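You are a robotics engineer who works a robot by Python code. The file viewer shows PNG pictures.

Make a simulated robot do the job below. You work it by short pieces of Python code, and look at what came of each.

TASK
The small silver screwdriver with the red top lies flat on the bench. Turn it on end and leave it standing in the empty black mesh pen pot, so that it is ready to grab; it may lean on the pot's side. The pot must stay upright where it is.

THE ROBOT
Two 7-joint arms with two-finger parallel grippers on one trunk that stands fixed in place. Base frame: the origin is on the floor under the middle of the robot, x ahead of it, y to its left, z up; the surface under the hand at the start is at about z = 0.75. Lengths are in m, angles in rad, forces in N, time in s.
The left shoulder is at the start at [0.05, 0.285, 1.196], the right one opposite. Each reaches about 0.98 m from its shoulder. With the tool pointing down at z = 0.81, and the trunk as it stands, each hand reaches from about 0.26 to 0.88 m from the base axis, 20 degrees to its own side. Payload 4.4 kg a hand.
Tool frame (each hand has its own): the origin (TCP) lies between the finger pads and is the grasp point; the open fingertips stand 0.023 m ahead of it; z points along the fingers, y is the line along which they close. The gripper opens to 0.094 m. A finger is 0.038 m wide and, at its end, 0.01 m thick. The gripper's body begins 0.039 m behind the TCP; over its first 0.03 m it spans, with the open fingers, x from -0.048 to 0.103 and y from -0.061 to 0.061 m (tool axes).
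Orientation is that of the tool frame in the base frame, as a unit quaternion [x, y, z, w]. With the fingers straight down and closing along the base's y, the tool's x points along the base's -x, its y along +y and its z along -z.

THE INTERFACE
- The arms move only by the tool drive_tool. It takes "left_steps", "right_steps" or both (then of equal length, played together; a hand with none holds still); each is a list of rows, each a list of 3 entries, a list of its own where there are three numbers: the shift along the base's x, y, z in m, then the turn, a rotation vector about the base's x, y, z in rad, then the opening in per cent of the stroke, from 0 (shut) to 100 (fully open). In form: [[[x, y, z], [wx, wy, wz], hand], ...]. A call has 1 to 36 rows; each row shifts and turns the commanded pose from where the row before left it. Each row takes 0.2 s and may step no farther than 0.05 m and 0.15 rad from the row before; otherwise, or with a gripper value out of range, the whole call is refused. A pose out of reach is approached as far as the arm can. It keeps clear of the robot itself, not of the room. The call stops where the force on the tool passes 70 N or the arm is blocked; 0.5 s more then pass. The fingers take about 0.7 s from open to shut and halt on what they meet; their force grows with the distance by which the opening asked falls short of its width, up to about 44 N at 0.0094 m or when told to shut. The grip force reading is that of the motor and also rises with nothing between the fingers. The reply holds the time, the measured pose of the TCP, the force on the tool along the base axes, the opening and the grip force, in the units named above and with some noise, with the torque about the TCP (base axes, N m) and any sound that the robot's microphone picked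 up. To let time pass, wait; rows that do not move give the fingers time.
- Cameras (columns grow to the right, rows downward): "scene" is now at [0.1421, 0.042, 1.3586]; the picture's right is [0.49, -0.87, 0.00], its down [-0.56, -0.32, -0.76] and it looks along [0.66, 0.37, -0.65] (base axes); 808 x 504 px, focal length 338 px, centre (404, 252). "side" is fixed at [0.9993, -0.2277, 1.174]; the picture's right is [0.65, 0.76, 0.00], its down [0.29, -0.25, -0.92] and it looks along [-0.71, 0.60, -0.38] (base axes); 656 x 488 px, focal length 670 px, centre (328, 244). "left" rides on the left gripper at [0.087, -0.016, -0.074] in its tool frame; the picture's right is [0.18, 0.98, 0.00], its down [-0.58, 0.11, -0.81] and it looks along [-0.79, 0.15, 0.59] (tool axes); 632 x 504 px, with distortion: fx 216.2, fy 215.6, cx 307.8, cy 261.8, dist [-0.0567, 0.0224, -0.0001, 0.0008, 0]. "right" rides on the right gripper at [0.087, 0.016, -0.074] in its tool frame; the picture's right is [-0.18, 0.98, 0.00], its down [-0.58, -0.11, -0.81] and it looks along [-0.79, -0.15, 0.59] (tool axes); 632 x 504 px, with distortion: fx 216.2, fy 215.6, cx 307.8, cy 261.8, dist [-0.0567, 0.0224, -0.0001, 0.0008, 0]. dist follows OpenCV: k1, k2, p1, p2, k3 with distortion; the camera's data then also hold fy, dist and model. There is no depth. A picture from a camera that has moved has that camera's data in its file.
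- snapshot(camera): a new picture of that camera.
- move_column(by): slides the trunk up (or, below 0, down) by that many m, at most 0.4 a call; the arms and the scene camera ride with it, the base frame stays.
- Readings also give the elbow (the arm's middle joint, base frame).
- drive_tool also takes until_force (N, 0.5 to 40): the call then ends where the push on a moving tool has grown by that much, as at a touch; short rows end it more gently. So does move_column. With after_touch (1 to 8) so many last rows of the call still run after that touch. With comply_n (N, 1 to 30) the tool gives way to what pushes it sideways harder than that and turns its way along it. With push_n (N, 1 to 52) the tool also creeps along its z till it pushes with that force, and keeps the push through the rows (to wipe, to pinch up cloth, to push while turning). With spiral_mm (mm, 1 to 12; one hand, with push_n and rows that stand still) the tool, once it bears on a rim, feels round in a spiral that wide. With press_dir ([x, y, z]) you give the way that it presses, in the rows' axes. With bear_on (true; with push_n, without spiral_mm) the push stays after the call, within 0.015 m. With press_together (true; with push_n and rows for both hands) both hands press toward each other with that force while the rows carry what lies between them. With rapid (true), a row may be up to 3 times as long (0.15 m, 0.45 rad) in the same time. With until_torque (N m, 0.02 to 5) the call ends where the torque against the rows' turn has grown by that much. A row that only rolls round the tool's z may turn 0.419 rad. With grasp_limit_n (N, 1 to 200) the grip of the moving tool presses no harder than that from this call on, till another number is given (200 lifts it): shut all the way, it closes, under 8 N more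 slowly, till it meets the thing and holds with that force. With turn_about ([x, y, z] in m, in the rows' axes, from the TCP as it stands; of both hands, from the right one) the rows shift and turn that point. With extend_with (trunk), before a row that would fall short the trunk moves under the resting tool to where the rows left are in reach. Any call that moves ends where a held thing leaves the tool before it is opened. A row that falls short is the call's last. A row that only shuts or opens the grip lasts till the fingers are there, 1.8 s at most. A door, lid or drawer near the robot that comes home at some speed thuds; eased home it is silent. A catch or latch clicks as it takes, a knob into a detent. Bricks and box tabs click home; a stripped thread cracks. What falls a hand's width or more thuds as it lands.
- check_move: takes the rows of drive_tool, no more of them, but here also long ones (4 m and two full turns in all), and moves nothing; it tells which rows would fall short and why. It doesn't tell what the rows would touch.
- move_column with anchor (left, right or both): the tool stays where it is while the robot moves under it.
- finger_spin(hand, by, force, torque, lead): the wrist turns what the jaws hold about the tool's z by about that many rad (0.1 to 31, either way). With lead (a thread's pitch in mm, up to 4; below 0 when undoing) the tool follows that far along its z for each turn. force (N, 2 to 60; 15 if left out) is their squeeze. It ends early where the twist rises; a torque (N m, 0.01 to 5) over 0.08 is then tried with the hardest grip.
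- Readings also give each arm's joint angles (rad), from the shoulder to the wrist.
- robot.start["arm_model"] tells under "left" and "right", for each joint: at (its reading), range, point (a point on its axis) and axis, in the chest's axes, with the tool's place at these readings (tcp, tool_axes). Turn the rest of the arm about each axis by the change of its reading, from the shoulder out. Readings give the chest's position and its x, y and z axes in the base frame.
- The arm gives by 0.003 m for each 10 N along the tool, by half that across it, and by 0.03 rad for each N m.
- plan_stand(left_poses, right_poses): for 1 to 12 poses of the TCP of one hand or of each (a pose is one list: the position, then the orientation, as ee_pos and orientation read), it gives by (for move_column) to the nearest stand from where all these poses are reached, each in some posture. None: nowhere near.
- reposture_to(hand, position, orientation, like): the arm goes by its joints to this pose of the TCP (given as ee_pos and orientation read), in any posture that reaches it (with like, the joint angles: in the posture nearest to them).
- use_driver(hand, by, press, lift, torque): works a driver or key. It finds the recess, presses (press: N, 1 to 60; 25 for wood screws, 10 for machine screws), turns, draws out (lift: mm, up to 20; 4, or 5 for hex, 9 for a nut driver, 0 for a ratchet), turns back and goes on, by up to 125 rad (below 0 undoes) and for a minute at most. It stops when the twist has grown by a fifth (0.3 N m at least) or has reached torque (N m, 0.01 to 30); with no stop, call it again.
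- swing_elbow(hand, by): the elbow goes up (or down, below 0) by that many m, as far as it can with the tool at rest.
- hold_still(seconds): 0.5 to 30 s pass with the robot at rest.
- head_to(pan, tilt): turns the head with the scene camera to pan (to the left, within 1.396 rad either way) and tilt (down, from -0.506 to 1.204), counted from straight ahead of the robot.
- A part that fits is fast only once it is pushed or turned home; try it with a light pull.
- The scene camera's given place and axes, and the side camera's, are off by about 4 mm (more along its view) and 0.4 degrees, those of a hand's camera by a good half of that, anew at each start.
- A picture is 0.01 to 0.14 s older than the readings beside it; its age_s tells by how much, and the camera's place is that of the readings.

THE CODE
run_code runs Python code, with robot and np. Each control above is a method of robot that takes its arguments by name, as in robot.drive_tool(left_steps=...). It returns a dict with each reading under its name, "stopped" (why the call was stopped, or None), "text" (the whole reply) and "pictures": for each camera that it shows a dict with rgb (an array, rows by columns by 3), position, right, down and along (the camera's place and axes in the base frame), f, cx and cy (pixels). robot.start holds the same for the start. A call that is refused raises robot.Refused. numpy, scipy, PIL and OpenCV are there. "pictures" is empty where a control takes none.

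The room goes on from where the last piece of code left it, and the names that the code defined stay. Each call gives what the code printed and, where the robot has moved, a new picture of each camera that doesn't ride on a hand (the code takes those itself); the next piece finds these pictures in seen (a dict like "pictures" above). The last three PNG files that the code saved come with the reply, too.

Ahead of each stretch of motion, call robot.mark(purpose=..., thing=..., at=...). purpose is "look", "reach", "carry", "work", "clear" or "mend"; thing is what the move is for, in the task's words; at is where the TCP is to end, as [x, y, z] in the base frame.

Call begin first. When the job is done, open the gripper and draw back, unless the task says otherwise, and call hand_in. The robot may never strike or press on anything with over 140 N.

Request:
begin()

```text
The code runs in /workdir/runs/start0.
clock: 0.0
left_ee_pos: [0.3814, 0.5809, 1.0383]
left_orientation: [0.0, 1.0, -0.001, -0.001]
left_force: [0.3, 0.5, -0.2]
left_torque: [0.04, 0.01, 0.0]
left_grip_width: 0.0943
left_finger_force: 0.1
left_joint angles: [0.38, 1.925, -0.604, 2.1, 1.765, -1.239, 0.326]
left_elbow: [0.0166, 0.6835, 1.3283]
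right_ee_pos: [0.5832, 0.0878, 0.9966]
right_orientation: [0.001, 1.0, 0.0, 0.0]
right_force: [0.2, -0.1, 0.3]
right_torque: [-0.03, 0.02, -0.01]
right_grip_width: 0.0943
right_finger_force: 0.1
right_joint angles: [1.485, 0.073, -1.55, 1.405, -1.656, 1.571, -1.81]
right_elbow: [0.4695, -0.2965, 1.1598]
trunk travel left (down, up): [-0.275, 0.288]
chest position: [0.0005, 0.0008, 1.195]
chest axes: [[1.0, -0.0002, 0.0], [0.0002, 1.0, 0.0], [0.0, 0.0, 1.0]]
head pan, tilt: [0.513, 0.705]
at 0 s; pictures: scene, side
```

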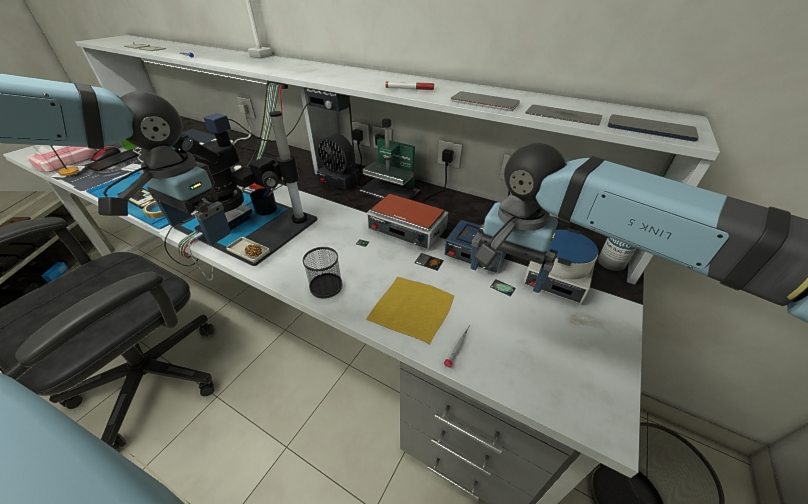

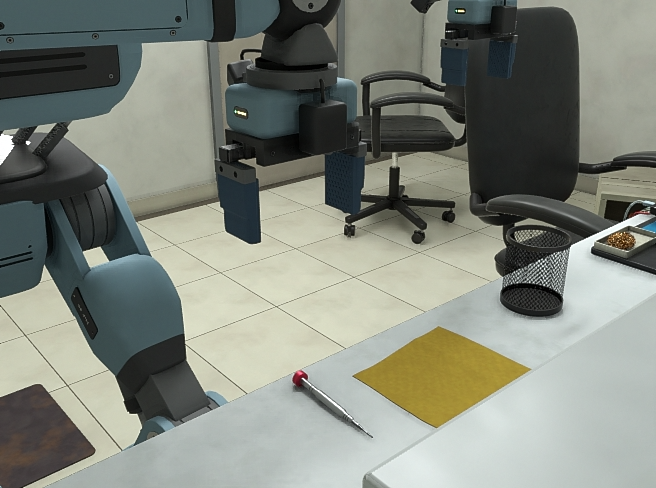

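```python
from PIL import Image
import cv2
print(robot.start.keys())
P=robot.start['pictures']
for k,v in P.items():
    print(k,{a:(b if a!='rgb' else b.shape) for a,b in v.items()})
def crop(p,x0,y0,x1,y1,s,name):
    im=Image.fromarray(p['rgb'][y0:y1,x0:x1]).resize(((x1-x0)*s,(y1-y0)*s),Image.BICUBIC); im.save(name)
crop(P['scene'],420,310,500,385,10,'a.png')
crop(P['side'],280,355,390,450,8,'b.png')
r=robot.snapshot(camera='right')
print(r.keys())
pr=r['pictures']['right']
print({a:(b if a!='rgb' else b.shape) for a,b in pr.items()})
Image.fromarray(pr['rgb']).resize((1264,1008),Image.BICUBIC).save('c.png')
print(robot.start['arm_model'])
```

```text
dict_keys(['stopped', 'text', 'clock', 'left_ee_pos', 'left_orientation', 'left_force', 'left_torque', 'left_grip_width', 'left_finger_force', 'left_joint angles', 'left_elbow', 'right_ee_pos', 'right_orientation', 'right_force', 'right_torque', 'right_grip_width', 'right_finger_force', 'right_joint angles', 'right_elbow', 'trunk travel left (down, up)', 'chest position', 'chest axes', 'head pan, tilt', 'pictures', 'arm_model'])
scene {'position': array([0.1421, 0.042 , 1.3586]), 'right': array([ 0.4904, -0.8715,  0.    ]), 'down': array([-0.5646, -0.3177, -0.7618]), 'along': array([ 0.6639,  0.3736, -0.6478]), 'f': 338.0, 'cx': 404.0, 'cy': 252.0, 'age_s': 0.033, 'rgb': (504, 808, 3)}
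right {'position': array([0.4966, 0.1039, 1.0704]), 'right': array([1.853e-01, 9.827e-01, 2.000e-04]), 'down': array([ 0.5811, -0.1097,  0.8064]), 'along': array([ 0.7925, -0.1494, -0.5914]), 'f': 216.2, 'cx': 307.8, 'cy': 261.8, 'fy': 215.6, 'dist': array([-0.0567,  0.0224, -0.0001,  0.0008,  0.    ]), 'model': 'radial', 'age_s': 0.033, 'rgb': (504, 632, 3)}
left {'position': array([0.2941, 0.5639, 1.1122]), 'right': array([-0.1846,  0.9828,  0.0016]), 'down': array([0.5809, 0.1078, 0.8068]), 'along': array([ 0.7928,  0.1499, -0.5907]), 'f': 216.2, 'cx': 307.8, 'cy': 261.8, 'fy': 215.6, 'dist': array([-0.0567,  0.0224, -0.0001,  0.0008,  0.    ]), 'model': 'radial', 'age_s': 0.042, 'rgb': (504, 632, 3)}
side {'position': array([ 0.9993, -0.2277,  1.174 ]), 'right': array([0.6456, 0.7637, 0.    ]), 'down': array([ 0.2913, -0.2463, -0.9244]), 'along': array([-0.7059,  0.5968, -0.3815]), 'f': 670.4, 'cx': 328.0, 'cy': 244.0, 'age_s': 0.065, 'rgb': (488, 656, 3)}
dict_keys(['stopped', 'text', 'taken', 'pictures'])
{'position': array([0.4966, 0.1039, 1.0704]), 'right': array([1.853e-01, 9.827e-01, 2.000e-04]), 'down': array([ 0.5811, -0.1097,  0.8064]), 'along': array([ 0.7925, -0.1494, -0.5914]), 'f': 216.2, 'cx': 307.8, 'cy': 261.8, 'fy': 215.6, 'dist': array([-0.0567,  0.0224, -0.0001,  0.0008,  0.    ]), 'model': 'radial', 'age_s': 0.033, 'rgb': (504, 632, 3)}
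{'left': {'at': [0.38013, 1.9244, -0.60336, 2.09963, 1.7647, -1.23918, 0.32673], 'range': [[-1.15192, 2.96706], [-0.40143, 2.56563], [-2.56563, 2.56563], [0.03491, 2.51327], [-2.86234, 2.86234], [-2.00713, 2.00713], [-3.00197, 3.00197]], 'point': [[0.05, 0.2094, 0.0], [0.05, 0.285, 0.0], [0.0338, 0.4032, 0.0405], [0.0153, 0.683, 0.1313], [0.1374, 0.6623, 0.0933], [0.381, 0.5797, 0.0048], [0.381, 0.5797, -0.0502]], 'axis': [[0.0, -1.0, 0.0], [0.9286, 0.0, 0.371], [0.1285, -0.9381, -0.3215], [-0.2404, 0.2851, -0.9279], [-0.8955, 0.3037, 0.3253], [-0.3212, -0.947, -0.0001], [-0.0003, 0.0, 1.0]], 'slides': [False, False, False, False, False, False, False], 'tcp': [0.381, 0.5797, -0.1572], 'tool_axes': [[-1.0, 0.0003, -0.0003], [0.0003, 1.0, 0.0], [0.0003, 0.0, -1.0]]}, 'right': {'at': [1.4858, 0.07365, -1.55073, 1.40516, -1.65667, 1.57062, -1.80973], 'range': [[-1.15192, 2.96706], [-0.40143, 2.56563], [-2.56563, 2.56563], [0.03491, 2.51327], [-2.86234, 2.86234], [-2.00713, 2.00713], [-3.00197, 3.00197]], 'point': [[0.05, -0.2094, 0.0], [0.05, -0.285, 0.0], [0.1752, -0.2943, -0.0107], [0.4688, -0.296, -0.0353], [0.5187, -0.1764, -0.0371], [0.5834, 0.0878, -0.0371], [0.5834, 0.0878, -0.0921]], 'axis': [[0.0, -1.0, 0.0], [-0.0849, 0.0, -0.9964], [0.9937, -0.0737, -0.0847], [0.0834, -0.0201, 0.9963], [0.238, 0.9713, -0.0004], [-0.9713, 0.238, -0.0001], [0.0, -0.0001, -1.0]], 'slides': [False, False, False, False, False, False, False], 'tcp': [0.5834, 0.0877, -0.1991], 'tool_axes': [[-1.0, 0.0014, 0.0], [0.0014, 1.0, -0.0001], [0.0, -0.0001, -1.0]]}}
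at 0 s; pictures: a.png, b.png, c.png
```

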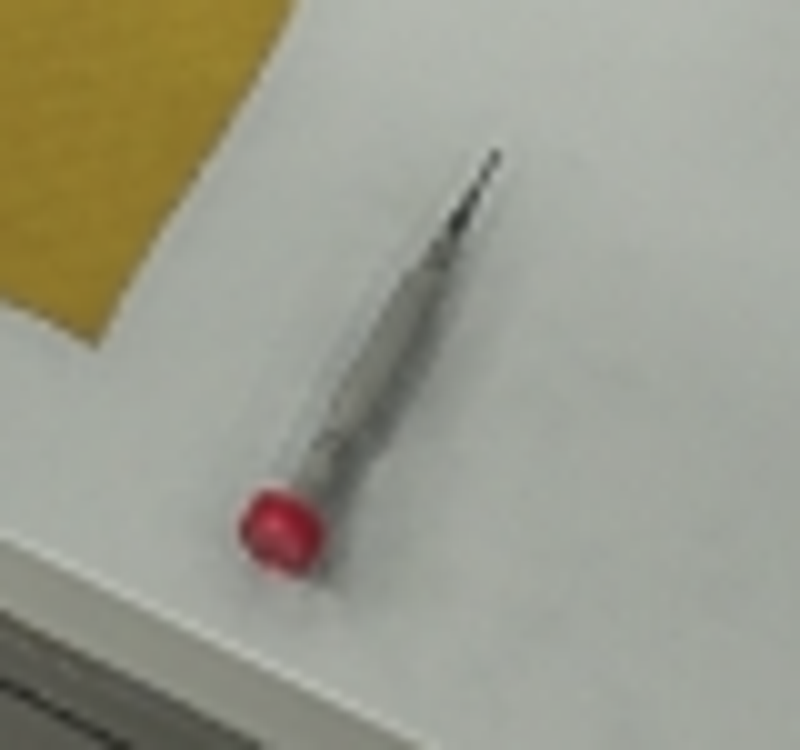

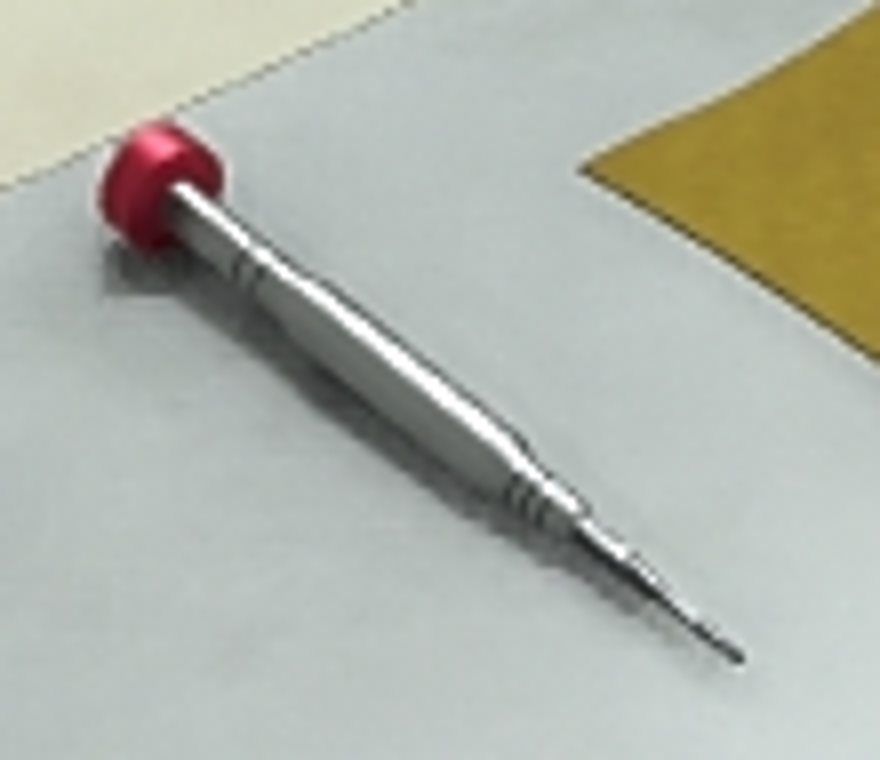

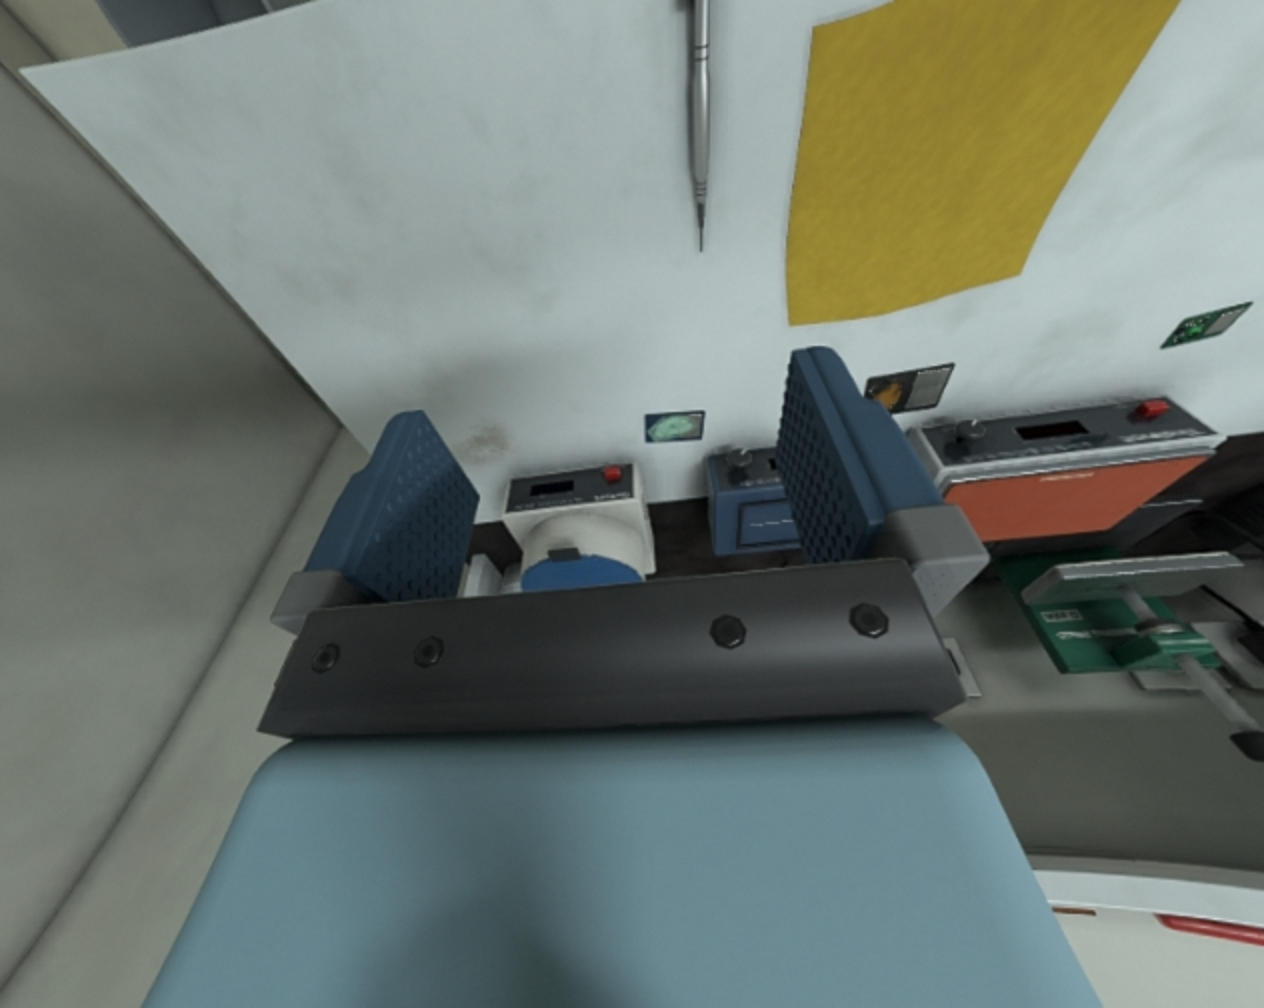

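```python
def ray(p,u,v):
    if 'dist' in p:
        K=np.array([[p['f'],0,p['cx']],[0,p['fy'],p['cy']],[0,0,1]])
        x,y=cv2.undistortPointsIter(np.array([[[u,v]]],float),K,np.array(p['dist']),None,None,(3,100,1e-9))[0,0]
    else:
        x,y=(u-p['cx'])/p['f'],(v-p['cy'])/p['f']
    d=np.array(p['along'])+x*np.array(p['right'])+y*np.array(p['down'])
    return np.array(p['position']),d/np.linalg.norm(d)
def tri(*rs):
    A=np.zeros((3,3));b=np.zeros(3)
    for o,d in rs:
        M=np.eye(3)-np.outer(d,d);A+=M;b+=M@o
    X=np.linalg.solve(A,b)
    return X.round(4),[round(float(np.linalg.norm(np.cross(X-o,d))),4) for o,d in rs]
def onz(r,z):
    o,d=r;return (o+d*(z-o[2])/d[2]).round(4)
def proj(p,X):
    d=np.array(X)-p['position'];x,y,z=d@p['right'],d@p['down'],d@p['along']
    x/=z;y/=z
    if 'dist' in p:
        k1,k2,p1,p2,k3=p['dist'];r2=x*x+y*y;s=1+k1*r2+k2*r2*r2
        return p['cx']+p['f']*(x*s+2*p1*x*y+p2*(r2+2*x*x)),p['cy']+p['fy']*(y*s+p1*(r2+2*y*y)+2*p2*x*y)
    return p['cx']+p['f']*x,p['cy']+p['f']*y
sc,sd=P['scene'],P['side']
tipr=[ray(sc,420+49.8,310+15.0),ray(sd,280+745/8,355+660/8),ray(pr,701/2,251/2)]
print('tip',tri(*tipr),tri(*tipr[:2]),[onz(r,.752) for r in tipr])
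capr=[ray(sc,420+28.3,310+53.2),ray(sd,280+162/8,355+186/8)]
print('cap',tri(*capr),[onz(r,.759) for r in capr])
cr=[ray(sc,420+9.8,310+34.9),ray(sd,280+580/8,355+170/8),ray(pr,813/2,27/2)]
print('cloth corner',tri(*cr),[onz(r,.751) for r in cr])
crop(sc,290,235,360,305,12,'a.png')
crop(sd,485,210,590,325,8,'b.png')
pl=robot.snapshot(camera='left')['pictures']['left']
Image.fromarray(pl['rgb']).resize((1264,1008),Image.BICUBIC).save('c.png')
```

```text
tip (array([0.6238, 0.1425, 0.7522]), [0.0047, 0.0042, 0.0052]) (array([0.6214, 0.1459, 0.7503]), [0.0029, 0.0029]) [array([0.6181, 0.1431, 0.752 ]), array([0.6228, 0.148 , 0.752 ]), array([0.6268, 0.138 , 0.752 ])]
cap (array([0.5055, 0.1475, 0.7589]), [0.0023, 0.0023]) [array([0.5041, 0.1453, 0.759 ]), array([0.5054, 0.1501, 0.759 ])]
cloth corner (array([0.5332, 0.1983, 0.7514]), [0.0035, 0.0041, 0.0039]) [array([0.5292, 0.1978, 0.751 ]), array([0.5305, 0.2045, 0.751 ]), array([0.5354, 0.1952, 0.751 ])]
at 0 s; pictures: a.png, b.png, c.png
```

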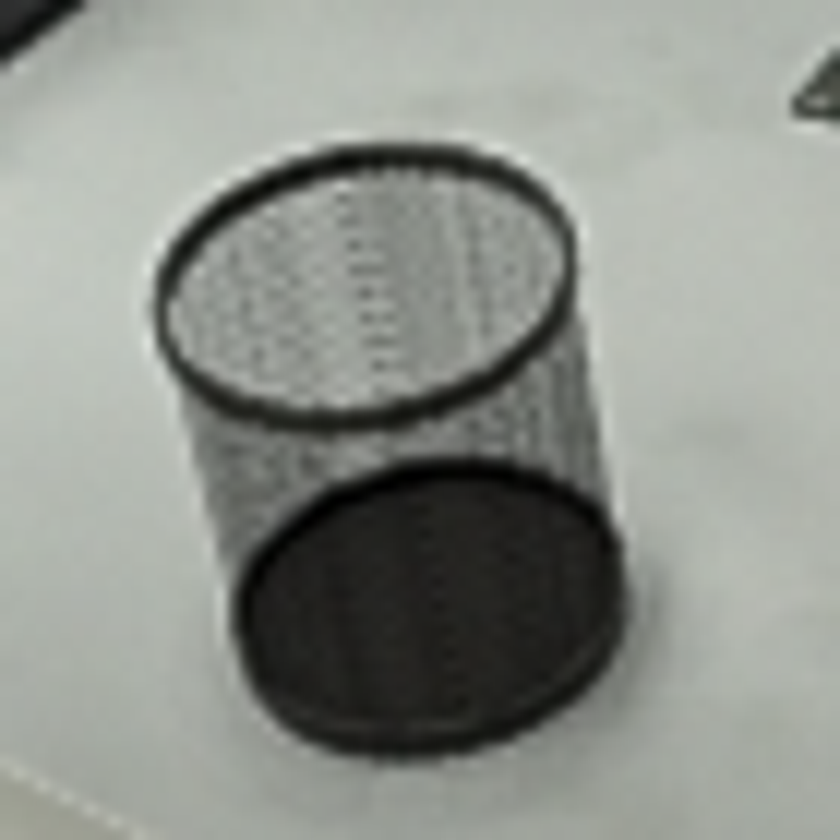

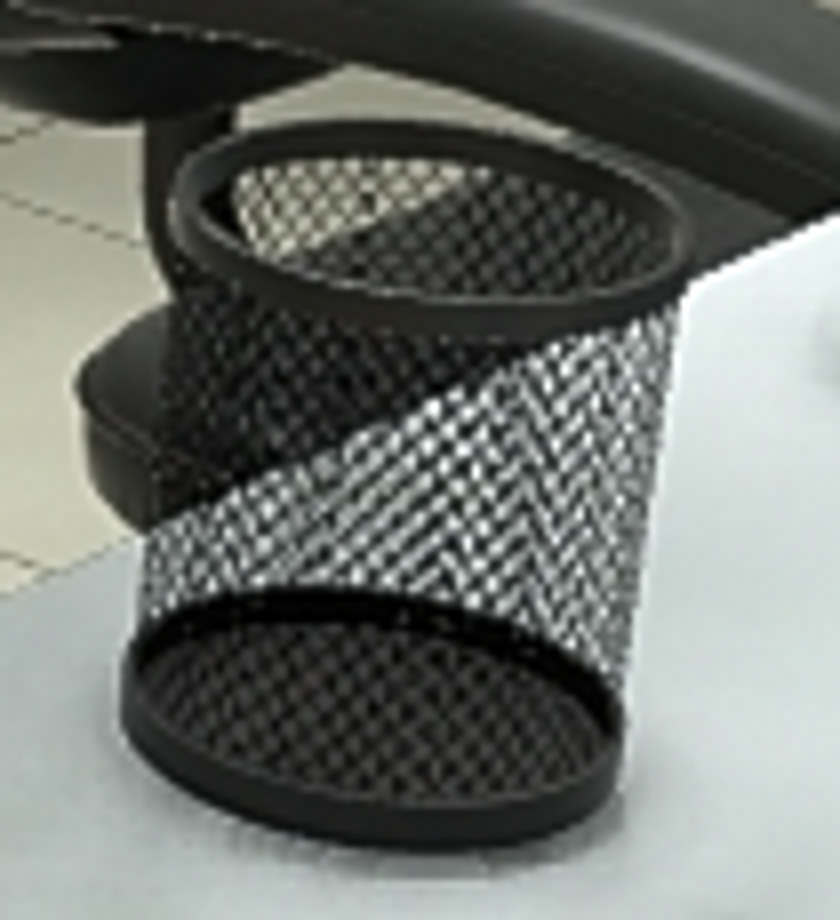

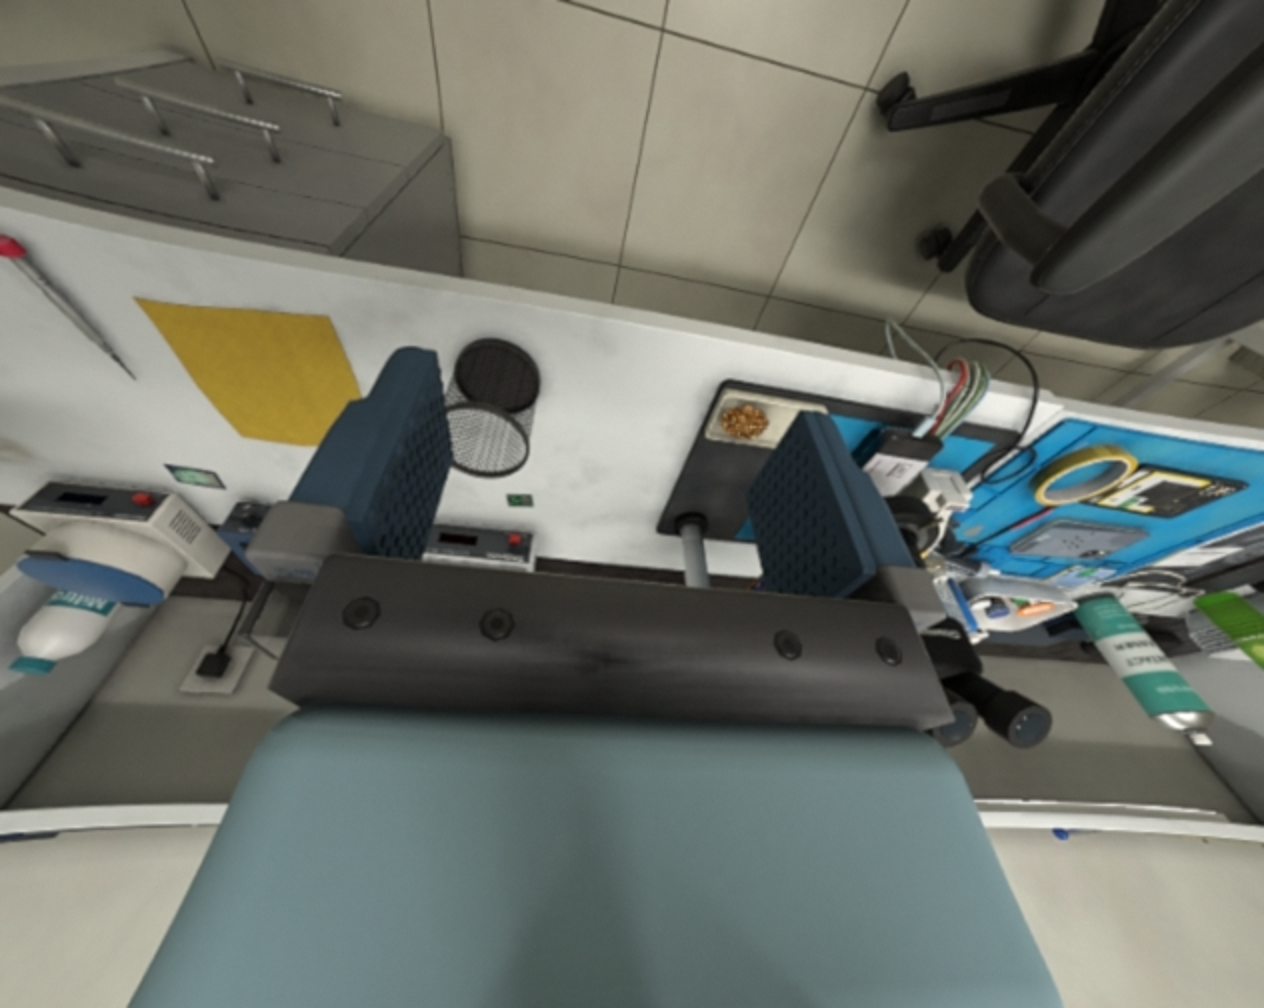

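```python
topr=[ray(sc,290+367/12,235+287/12),ray(sd,485+432/8,210+220/8),ray(pl,484/2,439/2)]
botr=[ray(sc,290+430/12,235+610/12),ray(sd,485+374/8,210+708/8),ray(pl,497/2,376/2)]
print(tri(*topr),tri(*botr))
print(tri(*topr[:2]),tri(*botr[:2]))
T=tri(*topr)[0]
print('diam',(697-170)/8/670.4*((T-sd['position'])@sd['along']))
for u,v in [(0,515),(250,400),(580,235),(130,450)]: print(onz(ray(sd,u,v),.75))
tipr.append(ray(pl,135/2,379/2)); capr.append(ray(pl,10/2,247/2))
print(tri(*tipr),tri(*capr))
print([onz(r,.752) for r in tipr],[onz(r,.759) for r in capr])
# body features from side
for X,Y in [(162,186),(245,265),(300,310),(400,385),(520,480),(575,525),(650,585),(745,660)]:
    print(onz(ray(sd,280+X/8,355+Y/8),.755))
print((np.array([.56,.145,.755])-sd['position'])@sd['along']/670.4/8)
# shelf
print(tri(ray(sd,367,474),ray(sc,714,152)))
for u,v in [(367,474),(656,317)]:
    for z in (1.0,1.02,1.04,1.06): print(u,v,onz(ray(sd,u,v),z))
```

```text
(array([0.5577, 0.5008, 0.8445]), [0.0058, 0.0059, 0.0016]) (array([0.5573, 0.4994, 0.7571]), [0.0054, 0.0064, 0.0011])
(array([0.5581, 0.4987, 0.846 ]), [0.0056, 0.0056]) (array([0.5576, 0.5003, 0.7568]), [0.0059, 0.0059])
diam 0.08570416994145287
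[ 0.4917 -0.1583  0.75  ]
[0.4924 0.0926 0.75  ]
[0.4627 0.7915 0.75  ]
[ 0.4851 -0.0394  0.75  ]
(array([0.6242, 0.1425, 0.7523]), [0.0051, 0.004, 0.0051, 0.001]) (array([0.507 , 0.1478, 0.7588]), [0.0033, 0.0019, 0.0023])
[array([0.6181, 0.1431, 0.752 ]), array([0.6228, 0.148 , 0.752 ]), array([0.6268, 0.138 , 0.752 ]), array([0.6257, 0.142 , 0.752 ])] [array([0.5041, 0.1453, 0.759 ]), array([0.5054, 0.1501, 0.759 ]), array([0.509 , 0.1489, 0.759 ])]
[0.5007 0.1538 0.755 ]
[0.5227 0.1507 0.755 ]
[0.5354 0.1499 0.755 ]
[0.5567 0.1493 0.755 ]
[0.5817 0.1479 0.755 ]
[0.593  0.1471 0.755 ]
[0.6077 0.1462 0.755 ]
[0.6255 0.1453 0.755 ]
0.00012909787626789974
(array([ 0.9361, -0.1646,  1.0962]), [0.001, 0.001])
367 474 [ 0.8577 -0.089   1.    ]
367 474 [ 0.874 -0.105  1.02 ]
367 474 [ 0.8903 -0.1209  1.04  ]
367 474 [ 0.9066 -0.1369  1.06  ]
656 317 [0.87   0.1128 1.    ]
656 317 [0.8849 0.0737 1.02  ]
656 317 [0.8997 0.0346 1.04  ]
656 317 [ 0.9146 -0.0046  1.06  ]
at 0 s; pictures: none, as the robot has not moved
```

```python
from scipy.spatial.transform import Rotation as Rot, Slerp
crop(sd,200,40,380,260,5,'a.png')
crop(sc,90,70,340,290,5,'b.png')
R0=np.array([[-1,0,0],[0,1,0],[0,0,-1.]])
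def Ry(a): return Rot.from_rotvec([0,np.radians(a),0]).as_matrix()
def Rz(a): return Rot.from_rotvec([0,0,np.radians(a)]).as_matrix()
def pose(p,R): return list(map(float,p))+list(map(float,Rot.from_matrix(R).as_quat()))
Rg=Rz(-2.4)@Ry(-22)@R0
print(Rg.round(3))
print(robot.plan_stand(right_poses=[pose([.5,.147,.78],Rg),pose([.5575,.52,.88],Rz(-100)@Ry(46)@R0)])['text'])
print(robot.plan_stand(left_poses=[pose([.5,.147,.78],Rg),pose([.5575,.48,.88],Rz(80)@Ry(46)@R0)])['text'])
# microscope etc
print('post base',tri(ray(sc,299,217),ray(pl,690/2,522/2)), onz(ray(sc,299,217),.765))
print('stand corners',onz(ray(sc,254,265),.755),onz(ray(sc,317,218),.755))
```

```text
[[-0.926  0.042  0.374]
 [ 0.039  0.999 -0.016]
 [-0.375  0.    -0.927]]
by: None
by: 0.0
post base (array([0.7388, 0.7507, 0.7637]), [0.0005, 0.0005]) [0.7369 0.7486 0.765 ]
stand corners [0.5206 0.7089 0.755 ] [0.7703 0.7076 0.755 ]
at 0 s; pictures: scene, side, a.png, b.png
```

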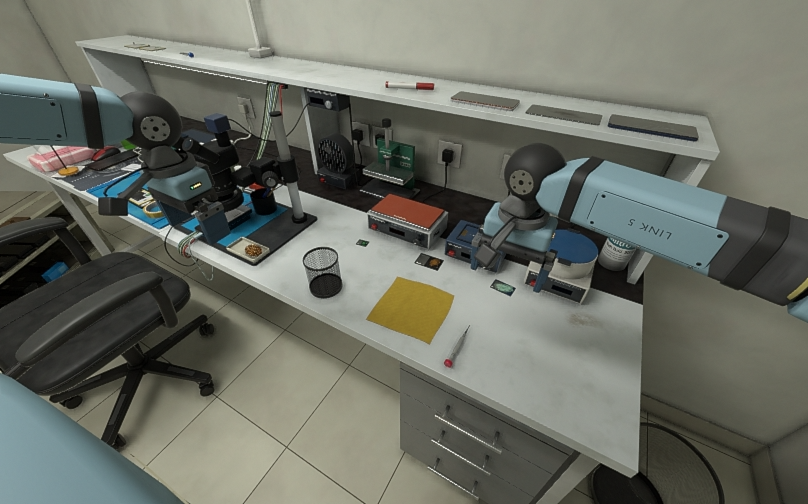

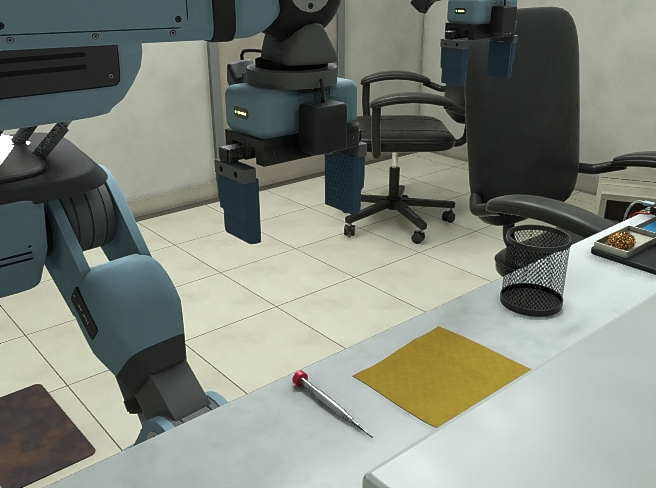

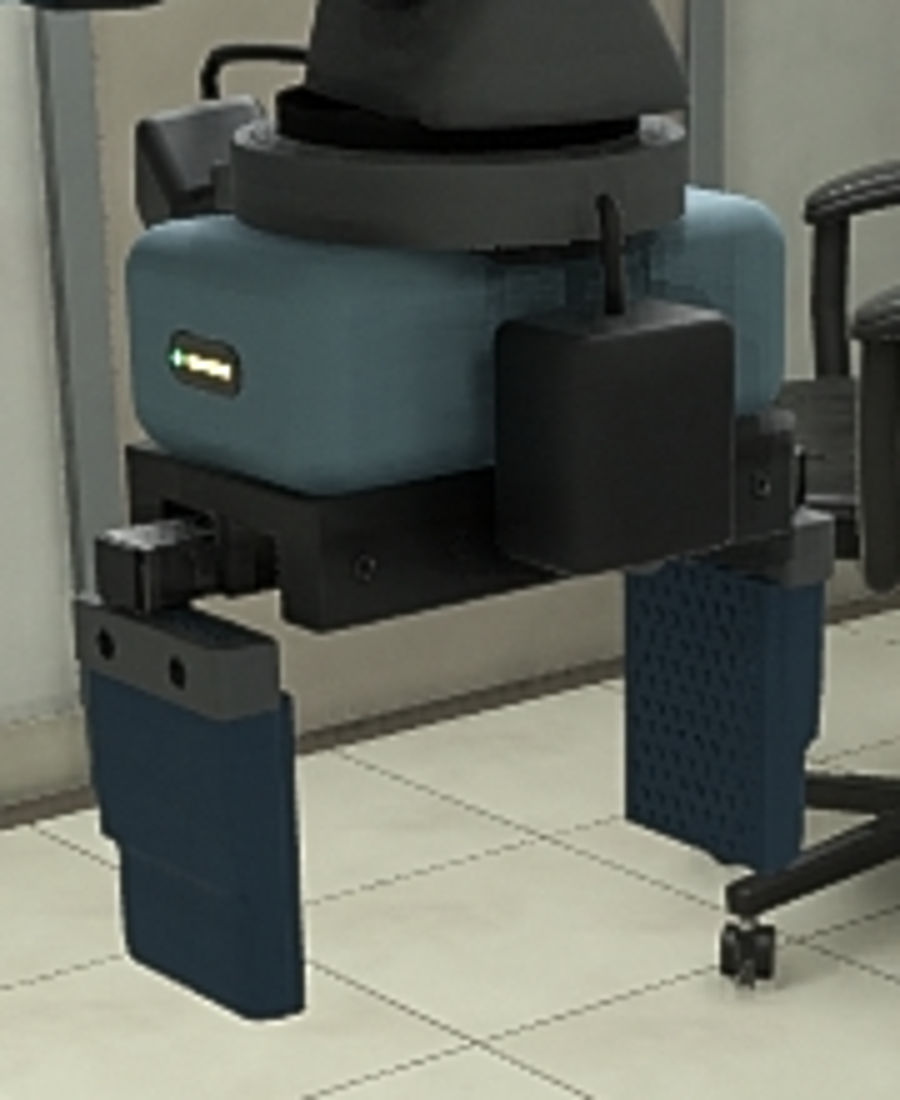

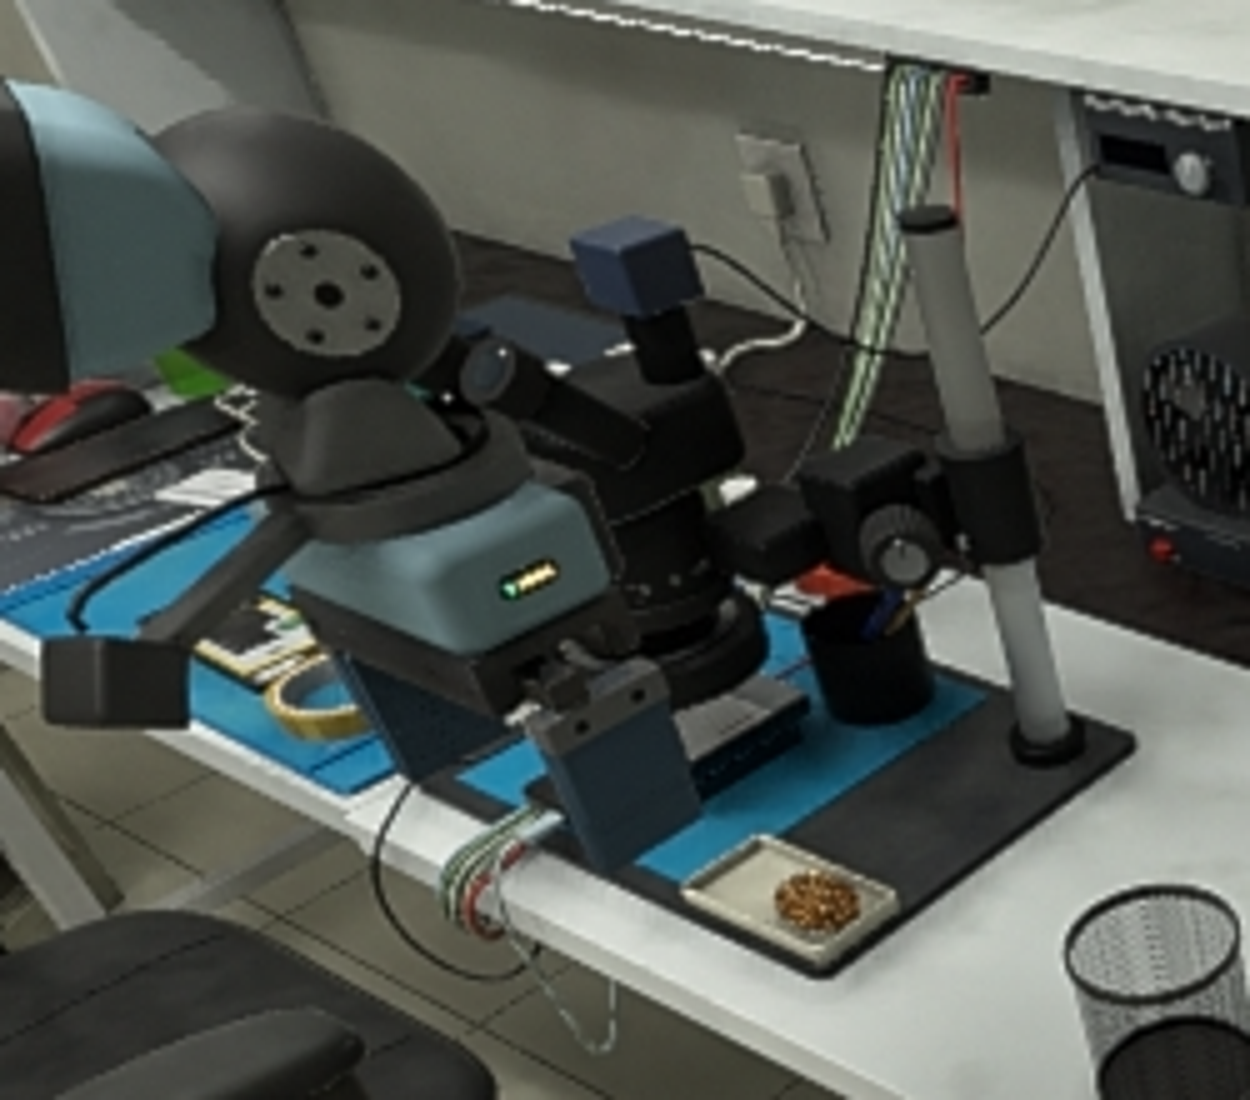

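```python
from scipy.interpolate import CubicSpline
def rows_between(ps,Rs,gs):
    rows=[]
    for i in range(1,len(ps)):
        w=Rot.from_matrix(Rs[i]@Rs[i-1].T).as_rotvec()
        rows.append([list(map(float,ps[i]-ps[i-1])),list(map(float,w)),float(gs[i])])
    return rows
def ease(n):
    t=np.linspace(0,1,n+1); return 0.35*t+0.65*(3*t**2-2*t**3)
def bez(pts,s):
    pts=[np.array(p,float) for p in pts]
    while len(pts)>1: pts=[(1-s)*a+s*b for a,b in zip(pts[:-1],pts[1:])]
    return pts[0]
def mx(rows): return max(np.linalg.norm(r[0]) for r in rows),max(np.linalg.norm(r[1]) for r in rows)
st=robot.start
p0=np.array(st['left_ee_pos']);Rs0=Rot.from_quat(st['left_orientation']).as_matrix()
pg=np.array([.510,.147,.7794])
pre=pg+np.array([-.016,0,.045])
ss=ease(17)
sl=Slerp([0,1],Rot.from_matrix([Rs0,Rg]))
ps=[bez([p0,[.41,.42,.96],[.47,.19,.875],pre],s) for s in ss]
Rs=[sl(s).as_matrix() for s in ss]
gs=[100-55*s for s in ss]
rows1=rows_between(ps,Rs,gs);print(mx(rows1))
print(robot.check_move(left_steps=rows1)['text'])
# clearance of left wrist ball / body to right hand
rc=np.array([.4966,.1039,1.0704]); rf=np.array([.564,.145,.974]); rb=np.array([.555,.149,1.04])
for p,R in list(zip(ps,Rs))[8:]:
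    w=p-.162*R[:,2]; print(p.round(3),w.round(3),[round(np.linalg.norm(w-q),3) for q in (rc,rf,rb)])
for yaw in (50,65,80):
    Rf=Rz(yaw)@Ry(46)@R0
    h=Rz(yaw)@np.array([-1,0,0.])
    pf=np.array([.5575,.5,.87])+.02*h
    pp=[p0,ps[9],pre,pg,pg+[0,.05,.08],np.array([.53,.35,.95]),pf+[0,0,.12],pf]
    RR=[Rs0,Rs[9],Rg,Rg,Rg,Rz(yaw/2)@Ry(12)@R0,Rf,Rf]
    print(yaw,robot.check_move(left_steps=rows_between(pp,RR,[50]*8))['text'])
```

```text
(np.float64(0.044962724907678275), np.float64(0.03022908069457818))
every row is in reach
[0.434 0.339 0.93 ] [0.406 0.34  1.089] [np.float64(0.254), np.float64(0.276), np.float64(0.248)]
[0.444 0.301 0.912] [0.411 0.302 1.071] [np.float64(0.216), np.float64(0.239), np.float64(0.212)]
[0.454 0.265 0.896] [0.416 0.266 1.053] [np.float64(0.182), np.float64(0.207), np.float64(0.182)]
[0.463 0.233 0.88 ] [0.421 0.235 1.036] [np.float64(0.155), np.float64(0.18), np.float64(0.159)]
[0.472 0.206 0.866] [0.425 0.208 1.021] [np.float64(0.136), np.float64(0.16), np.float64(0.144)]
[0.479 0.185 0.854] [0.428 0.187 1.008] [np.float64(0.125), np.float64(0.146), np.float64(0.136)]
[0.484 0.169 0.843] [0.43  0.171 0.996] [np.float64(0.12), np.float64(0.138), np.float64(0.134)]
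[0.489 0.158 0.835] [0.432 0.16  0.987] [np.float64(0.12), np.float64(0.133), np.float64(0.135)]
[0.492 0.151 0.829] [0.433 0.153 0.979] [np.float64(0.122), np.float64(0.131), np.float64(0.136)]
[0.494 0.147 0.824] [0.433 0.15  0.975] [np.float64(0.124), np.float64(0.131), np.float64(0.138)]
50 every row is in reach
65 every row is in reach
80 every row is in reach
at 0 s; pictures: scene, side
```

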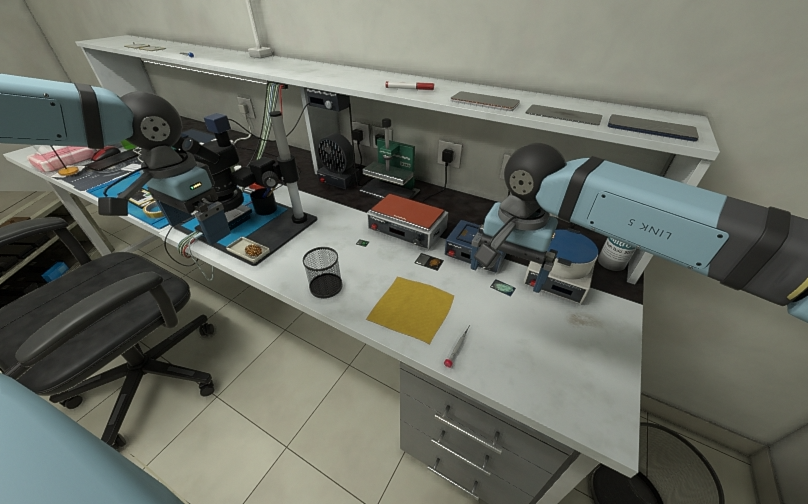

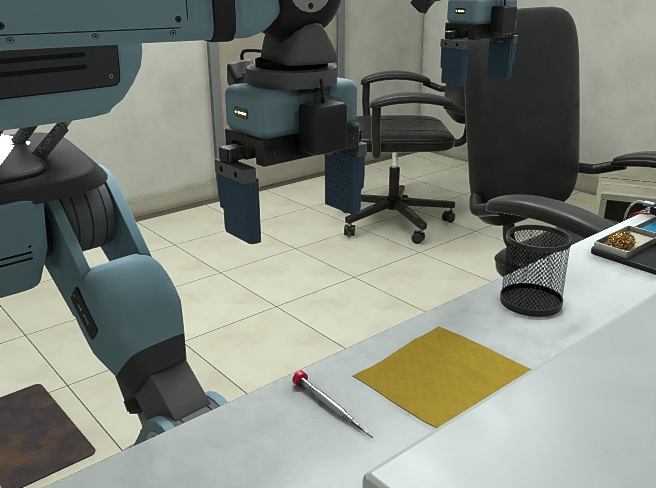

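```python
robot.mark(purpose="reach",thing="small silver screwdriver with the red top",at=pre.tolist())
r=robot.drive_tool(left_steps=rows1)
print(r['text'])
pl2=robot.snapshot(camera='left')['pictures']['left']
Image.fromarray(pl2['rgb']).resize((1264,1008),Image.BICUBIC).save('c.png')
print({a:b for a,b in pl2.items() if a!='rgb'})
print(proj(pl2,[.506,.147,.7585]),proj(pl2,[.624,.1425,.752]))
```

```text
clock: 4.2
left_ee_pos: [0.4935, 0.1459, 0.824]
left_orientation: [0.02, 0.981, -0.003, 0.194]
left_force: [0.5, -0.3, -0.1]
left_torque: [0.02, -0.01, -0.02]
left_grip_width: 0.0466
left_finger_force: 0.0
left_joint angles: [0.531, 0.553, -0.97, 2.046, 0.431, -1.634, 1.012]
left_elbow: [0.2461, 0.4901, 0.886]
right_ee_pos: [0.5832, 0.0878, 0.9966]
right_orientation: [0.001, 1.0, 0.0, 0.0]
right_force: [0.1, -0.6, 0.1]
right_torque: [-0.01, 0.0, -0.01]
right_grip_width: 0.0943
right_finger_force: 0.1
right_joint angles: [1.487, 0.073, -1.55, 1.405, -1.656, 1.571, -1.81]
right_elbow: [0.4695, -0.2965, 1.1598]
left joints allow a turn about the tool's z of: [5.061, -2.269]
trunk travel left (down, up): [-0.275, 0.288]
chest position: [0.0005, 0.0008, 1.1945]
chest axes: [[1.0, 0.0, -0.0001], [0.0, 1.0, 0.0], [0.0001, 0.0, 1.0]]
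head pan, tilt: [0.513, 0.705]
{'position': array([0.3839, 0.1343, 0.8612]), 'right': array([-0.1323,  0.989 , -0.0665]), 'down': array([0.2372, 0.0967, 0.9666]), 'along': array([ 0.9624,  0.1121, -0.2474]), 'f': 216.2, 'cx': 307.8, 'cy': 261.8, 'fy': 215.6, 'dist': array([-0.0567,  0.0224, -0.0001,  0.0008,  0.    ]), 'model': 'radial', 'age_s': 0.047}
(np.float64(312.6300319972399), np.float64(159.81925186819234)) (np.float64(294.15239680220645), np.float64(222.09054334498916))
at 4 s; pictures: scene, side, c.png
```

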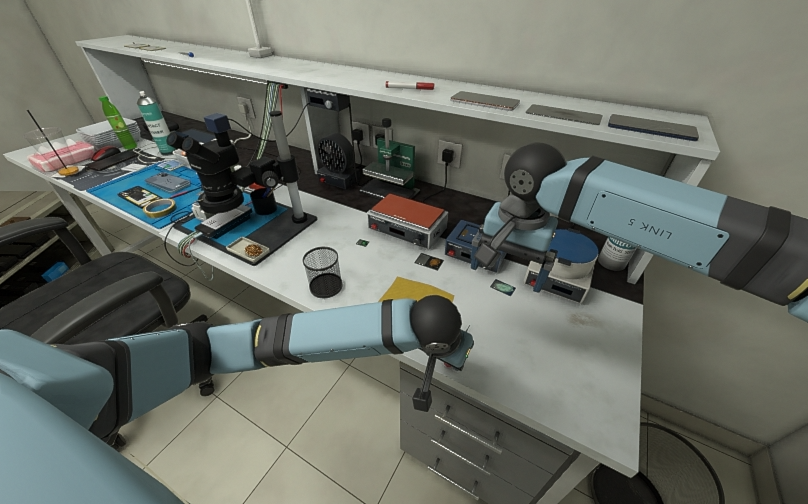

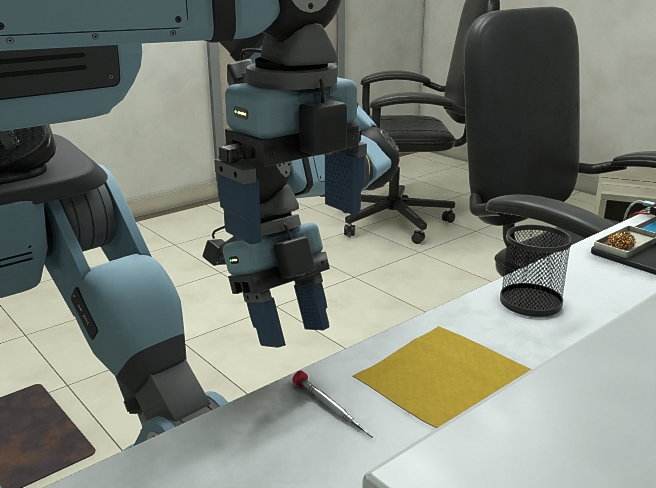

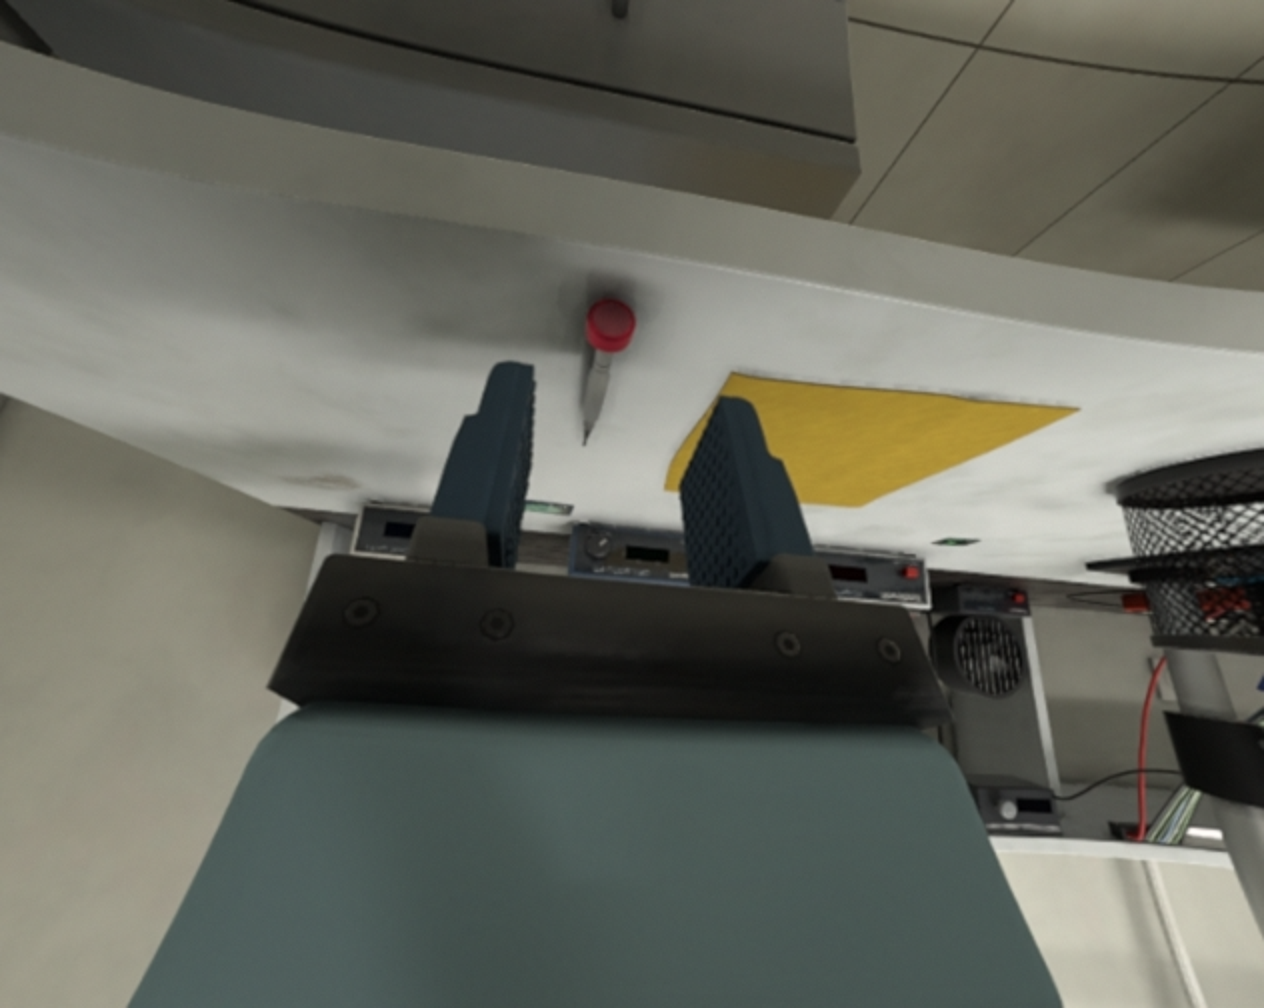

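```python
r2=r
sd2=seen['side'] if False else r['pictures']['side']
def toolpose(r,h='left'): return np.array(r[h+'_ee_pos']),Rot.from_quat(r[h+'_orientation']).as_matrix()
def overlay(p,box,s,pts,name,gain=1.0):
    x0,y0,x1,y1=box
    a=np.clip(255*(p['rgb'][y0:y1,x0:x1]/255.)**(1/gain),0,255).astype(np.uint8)
    a=cv2.resize(a,None,fx=s,fy=s,interpolation=cv2.INTER_CUBIC)
    for X in pts:
        u,v=proj(p,X); cv2.circle(a,(int(round((u-x0)*s)),int(round((v-y0)*s))),3,(0,255,0),-1)
    Image.fromarray(a).save(name)
def corners(r,h='left'):
    p,R=toolpose(r,h);w=r[h+'_grip_width']/2
    return [p+R@np.array([sx*.019,sy*w,.023]) for sx in(1,-1) for sy in (-1,1)]
overlay(pl2,(235,135,385,260),8,corners(r)+[[.506,.147,.7585],[.624,.1425,.752]],'a.png',1.6)
overlay(sd2,(240,280,380,445),7,corners(r)+[[.506,.147,.7585],[.624,.1425,.752]],'b.png',1.6)
overlay(sd2,(210,150,370,255),7,corners(r,'right'),'c.png',1.6)
```

```text
Traceback (most recent call last):
  File "code7", line 3, in <module>
    sd2=seen['side'] if False else r['pictures']['side']
                                   ~~~~~~~~~~~~~^^^^^^^^
KeyError: 'side'
at 4 s; pictures: none, as the robot has not moved
```

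```python
sd2=seen['side']
def toolpose(r,h='left'): return np.array(r[h+'_ee_pos']),Rot.from_quat(r[h+'_orientation']).as_matrix()
def overlay(p,box,s,pts,name,gain=1.0):
    x0,y0,x1,y1=box
    a=np.clip(255*(p['rgb'][y0:y1,x0:x1]/255.)**(1/gain),0,255).astype(np.uint8)
    a=cv2.resize(a,None,fx=s,fy=s,interpolation=cv2.INTER_CUBIC)
    for X in pts:
        u,v=proj(p,X); cv2.circle(a,(int(round((u-x0)*s)),int(round((v-y0)*s))),3,(0,255,0),-1)
    Image.fromarray(a).save(name)
def corners(r,h='left'):
    p,R=toolpose(r,h);w=r[h+'_grip_width']/2
    return [p+R@np.array([sx*.019,sy*w,.023]) for sx in(1,-1) for sy in (-1,1)]
overlay(pl2,(235,135,385,260),8,corners(r)+[[.506,.147,.7585],[.624,.1425,.752]],'a.png',1.6)
overlay(sd2,(240,280,380,445),7,corners(r)+[[.506,.147,.7585],[.624,.1425,.752]],'b.png',1.6)
overlay(sd2,(210,150,370,255),7,corners(r,'right'),'c.png',1.6)
```

```text
at 4 s; pictures: a.png, b.png, c.png
```

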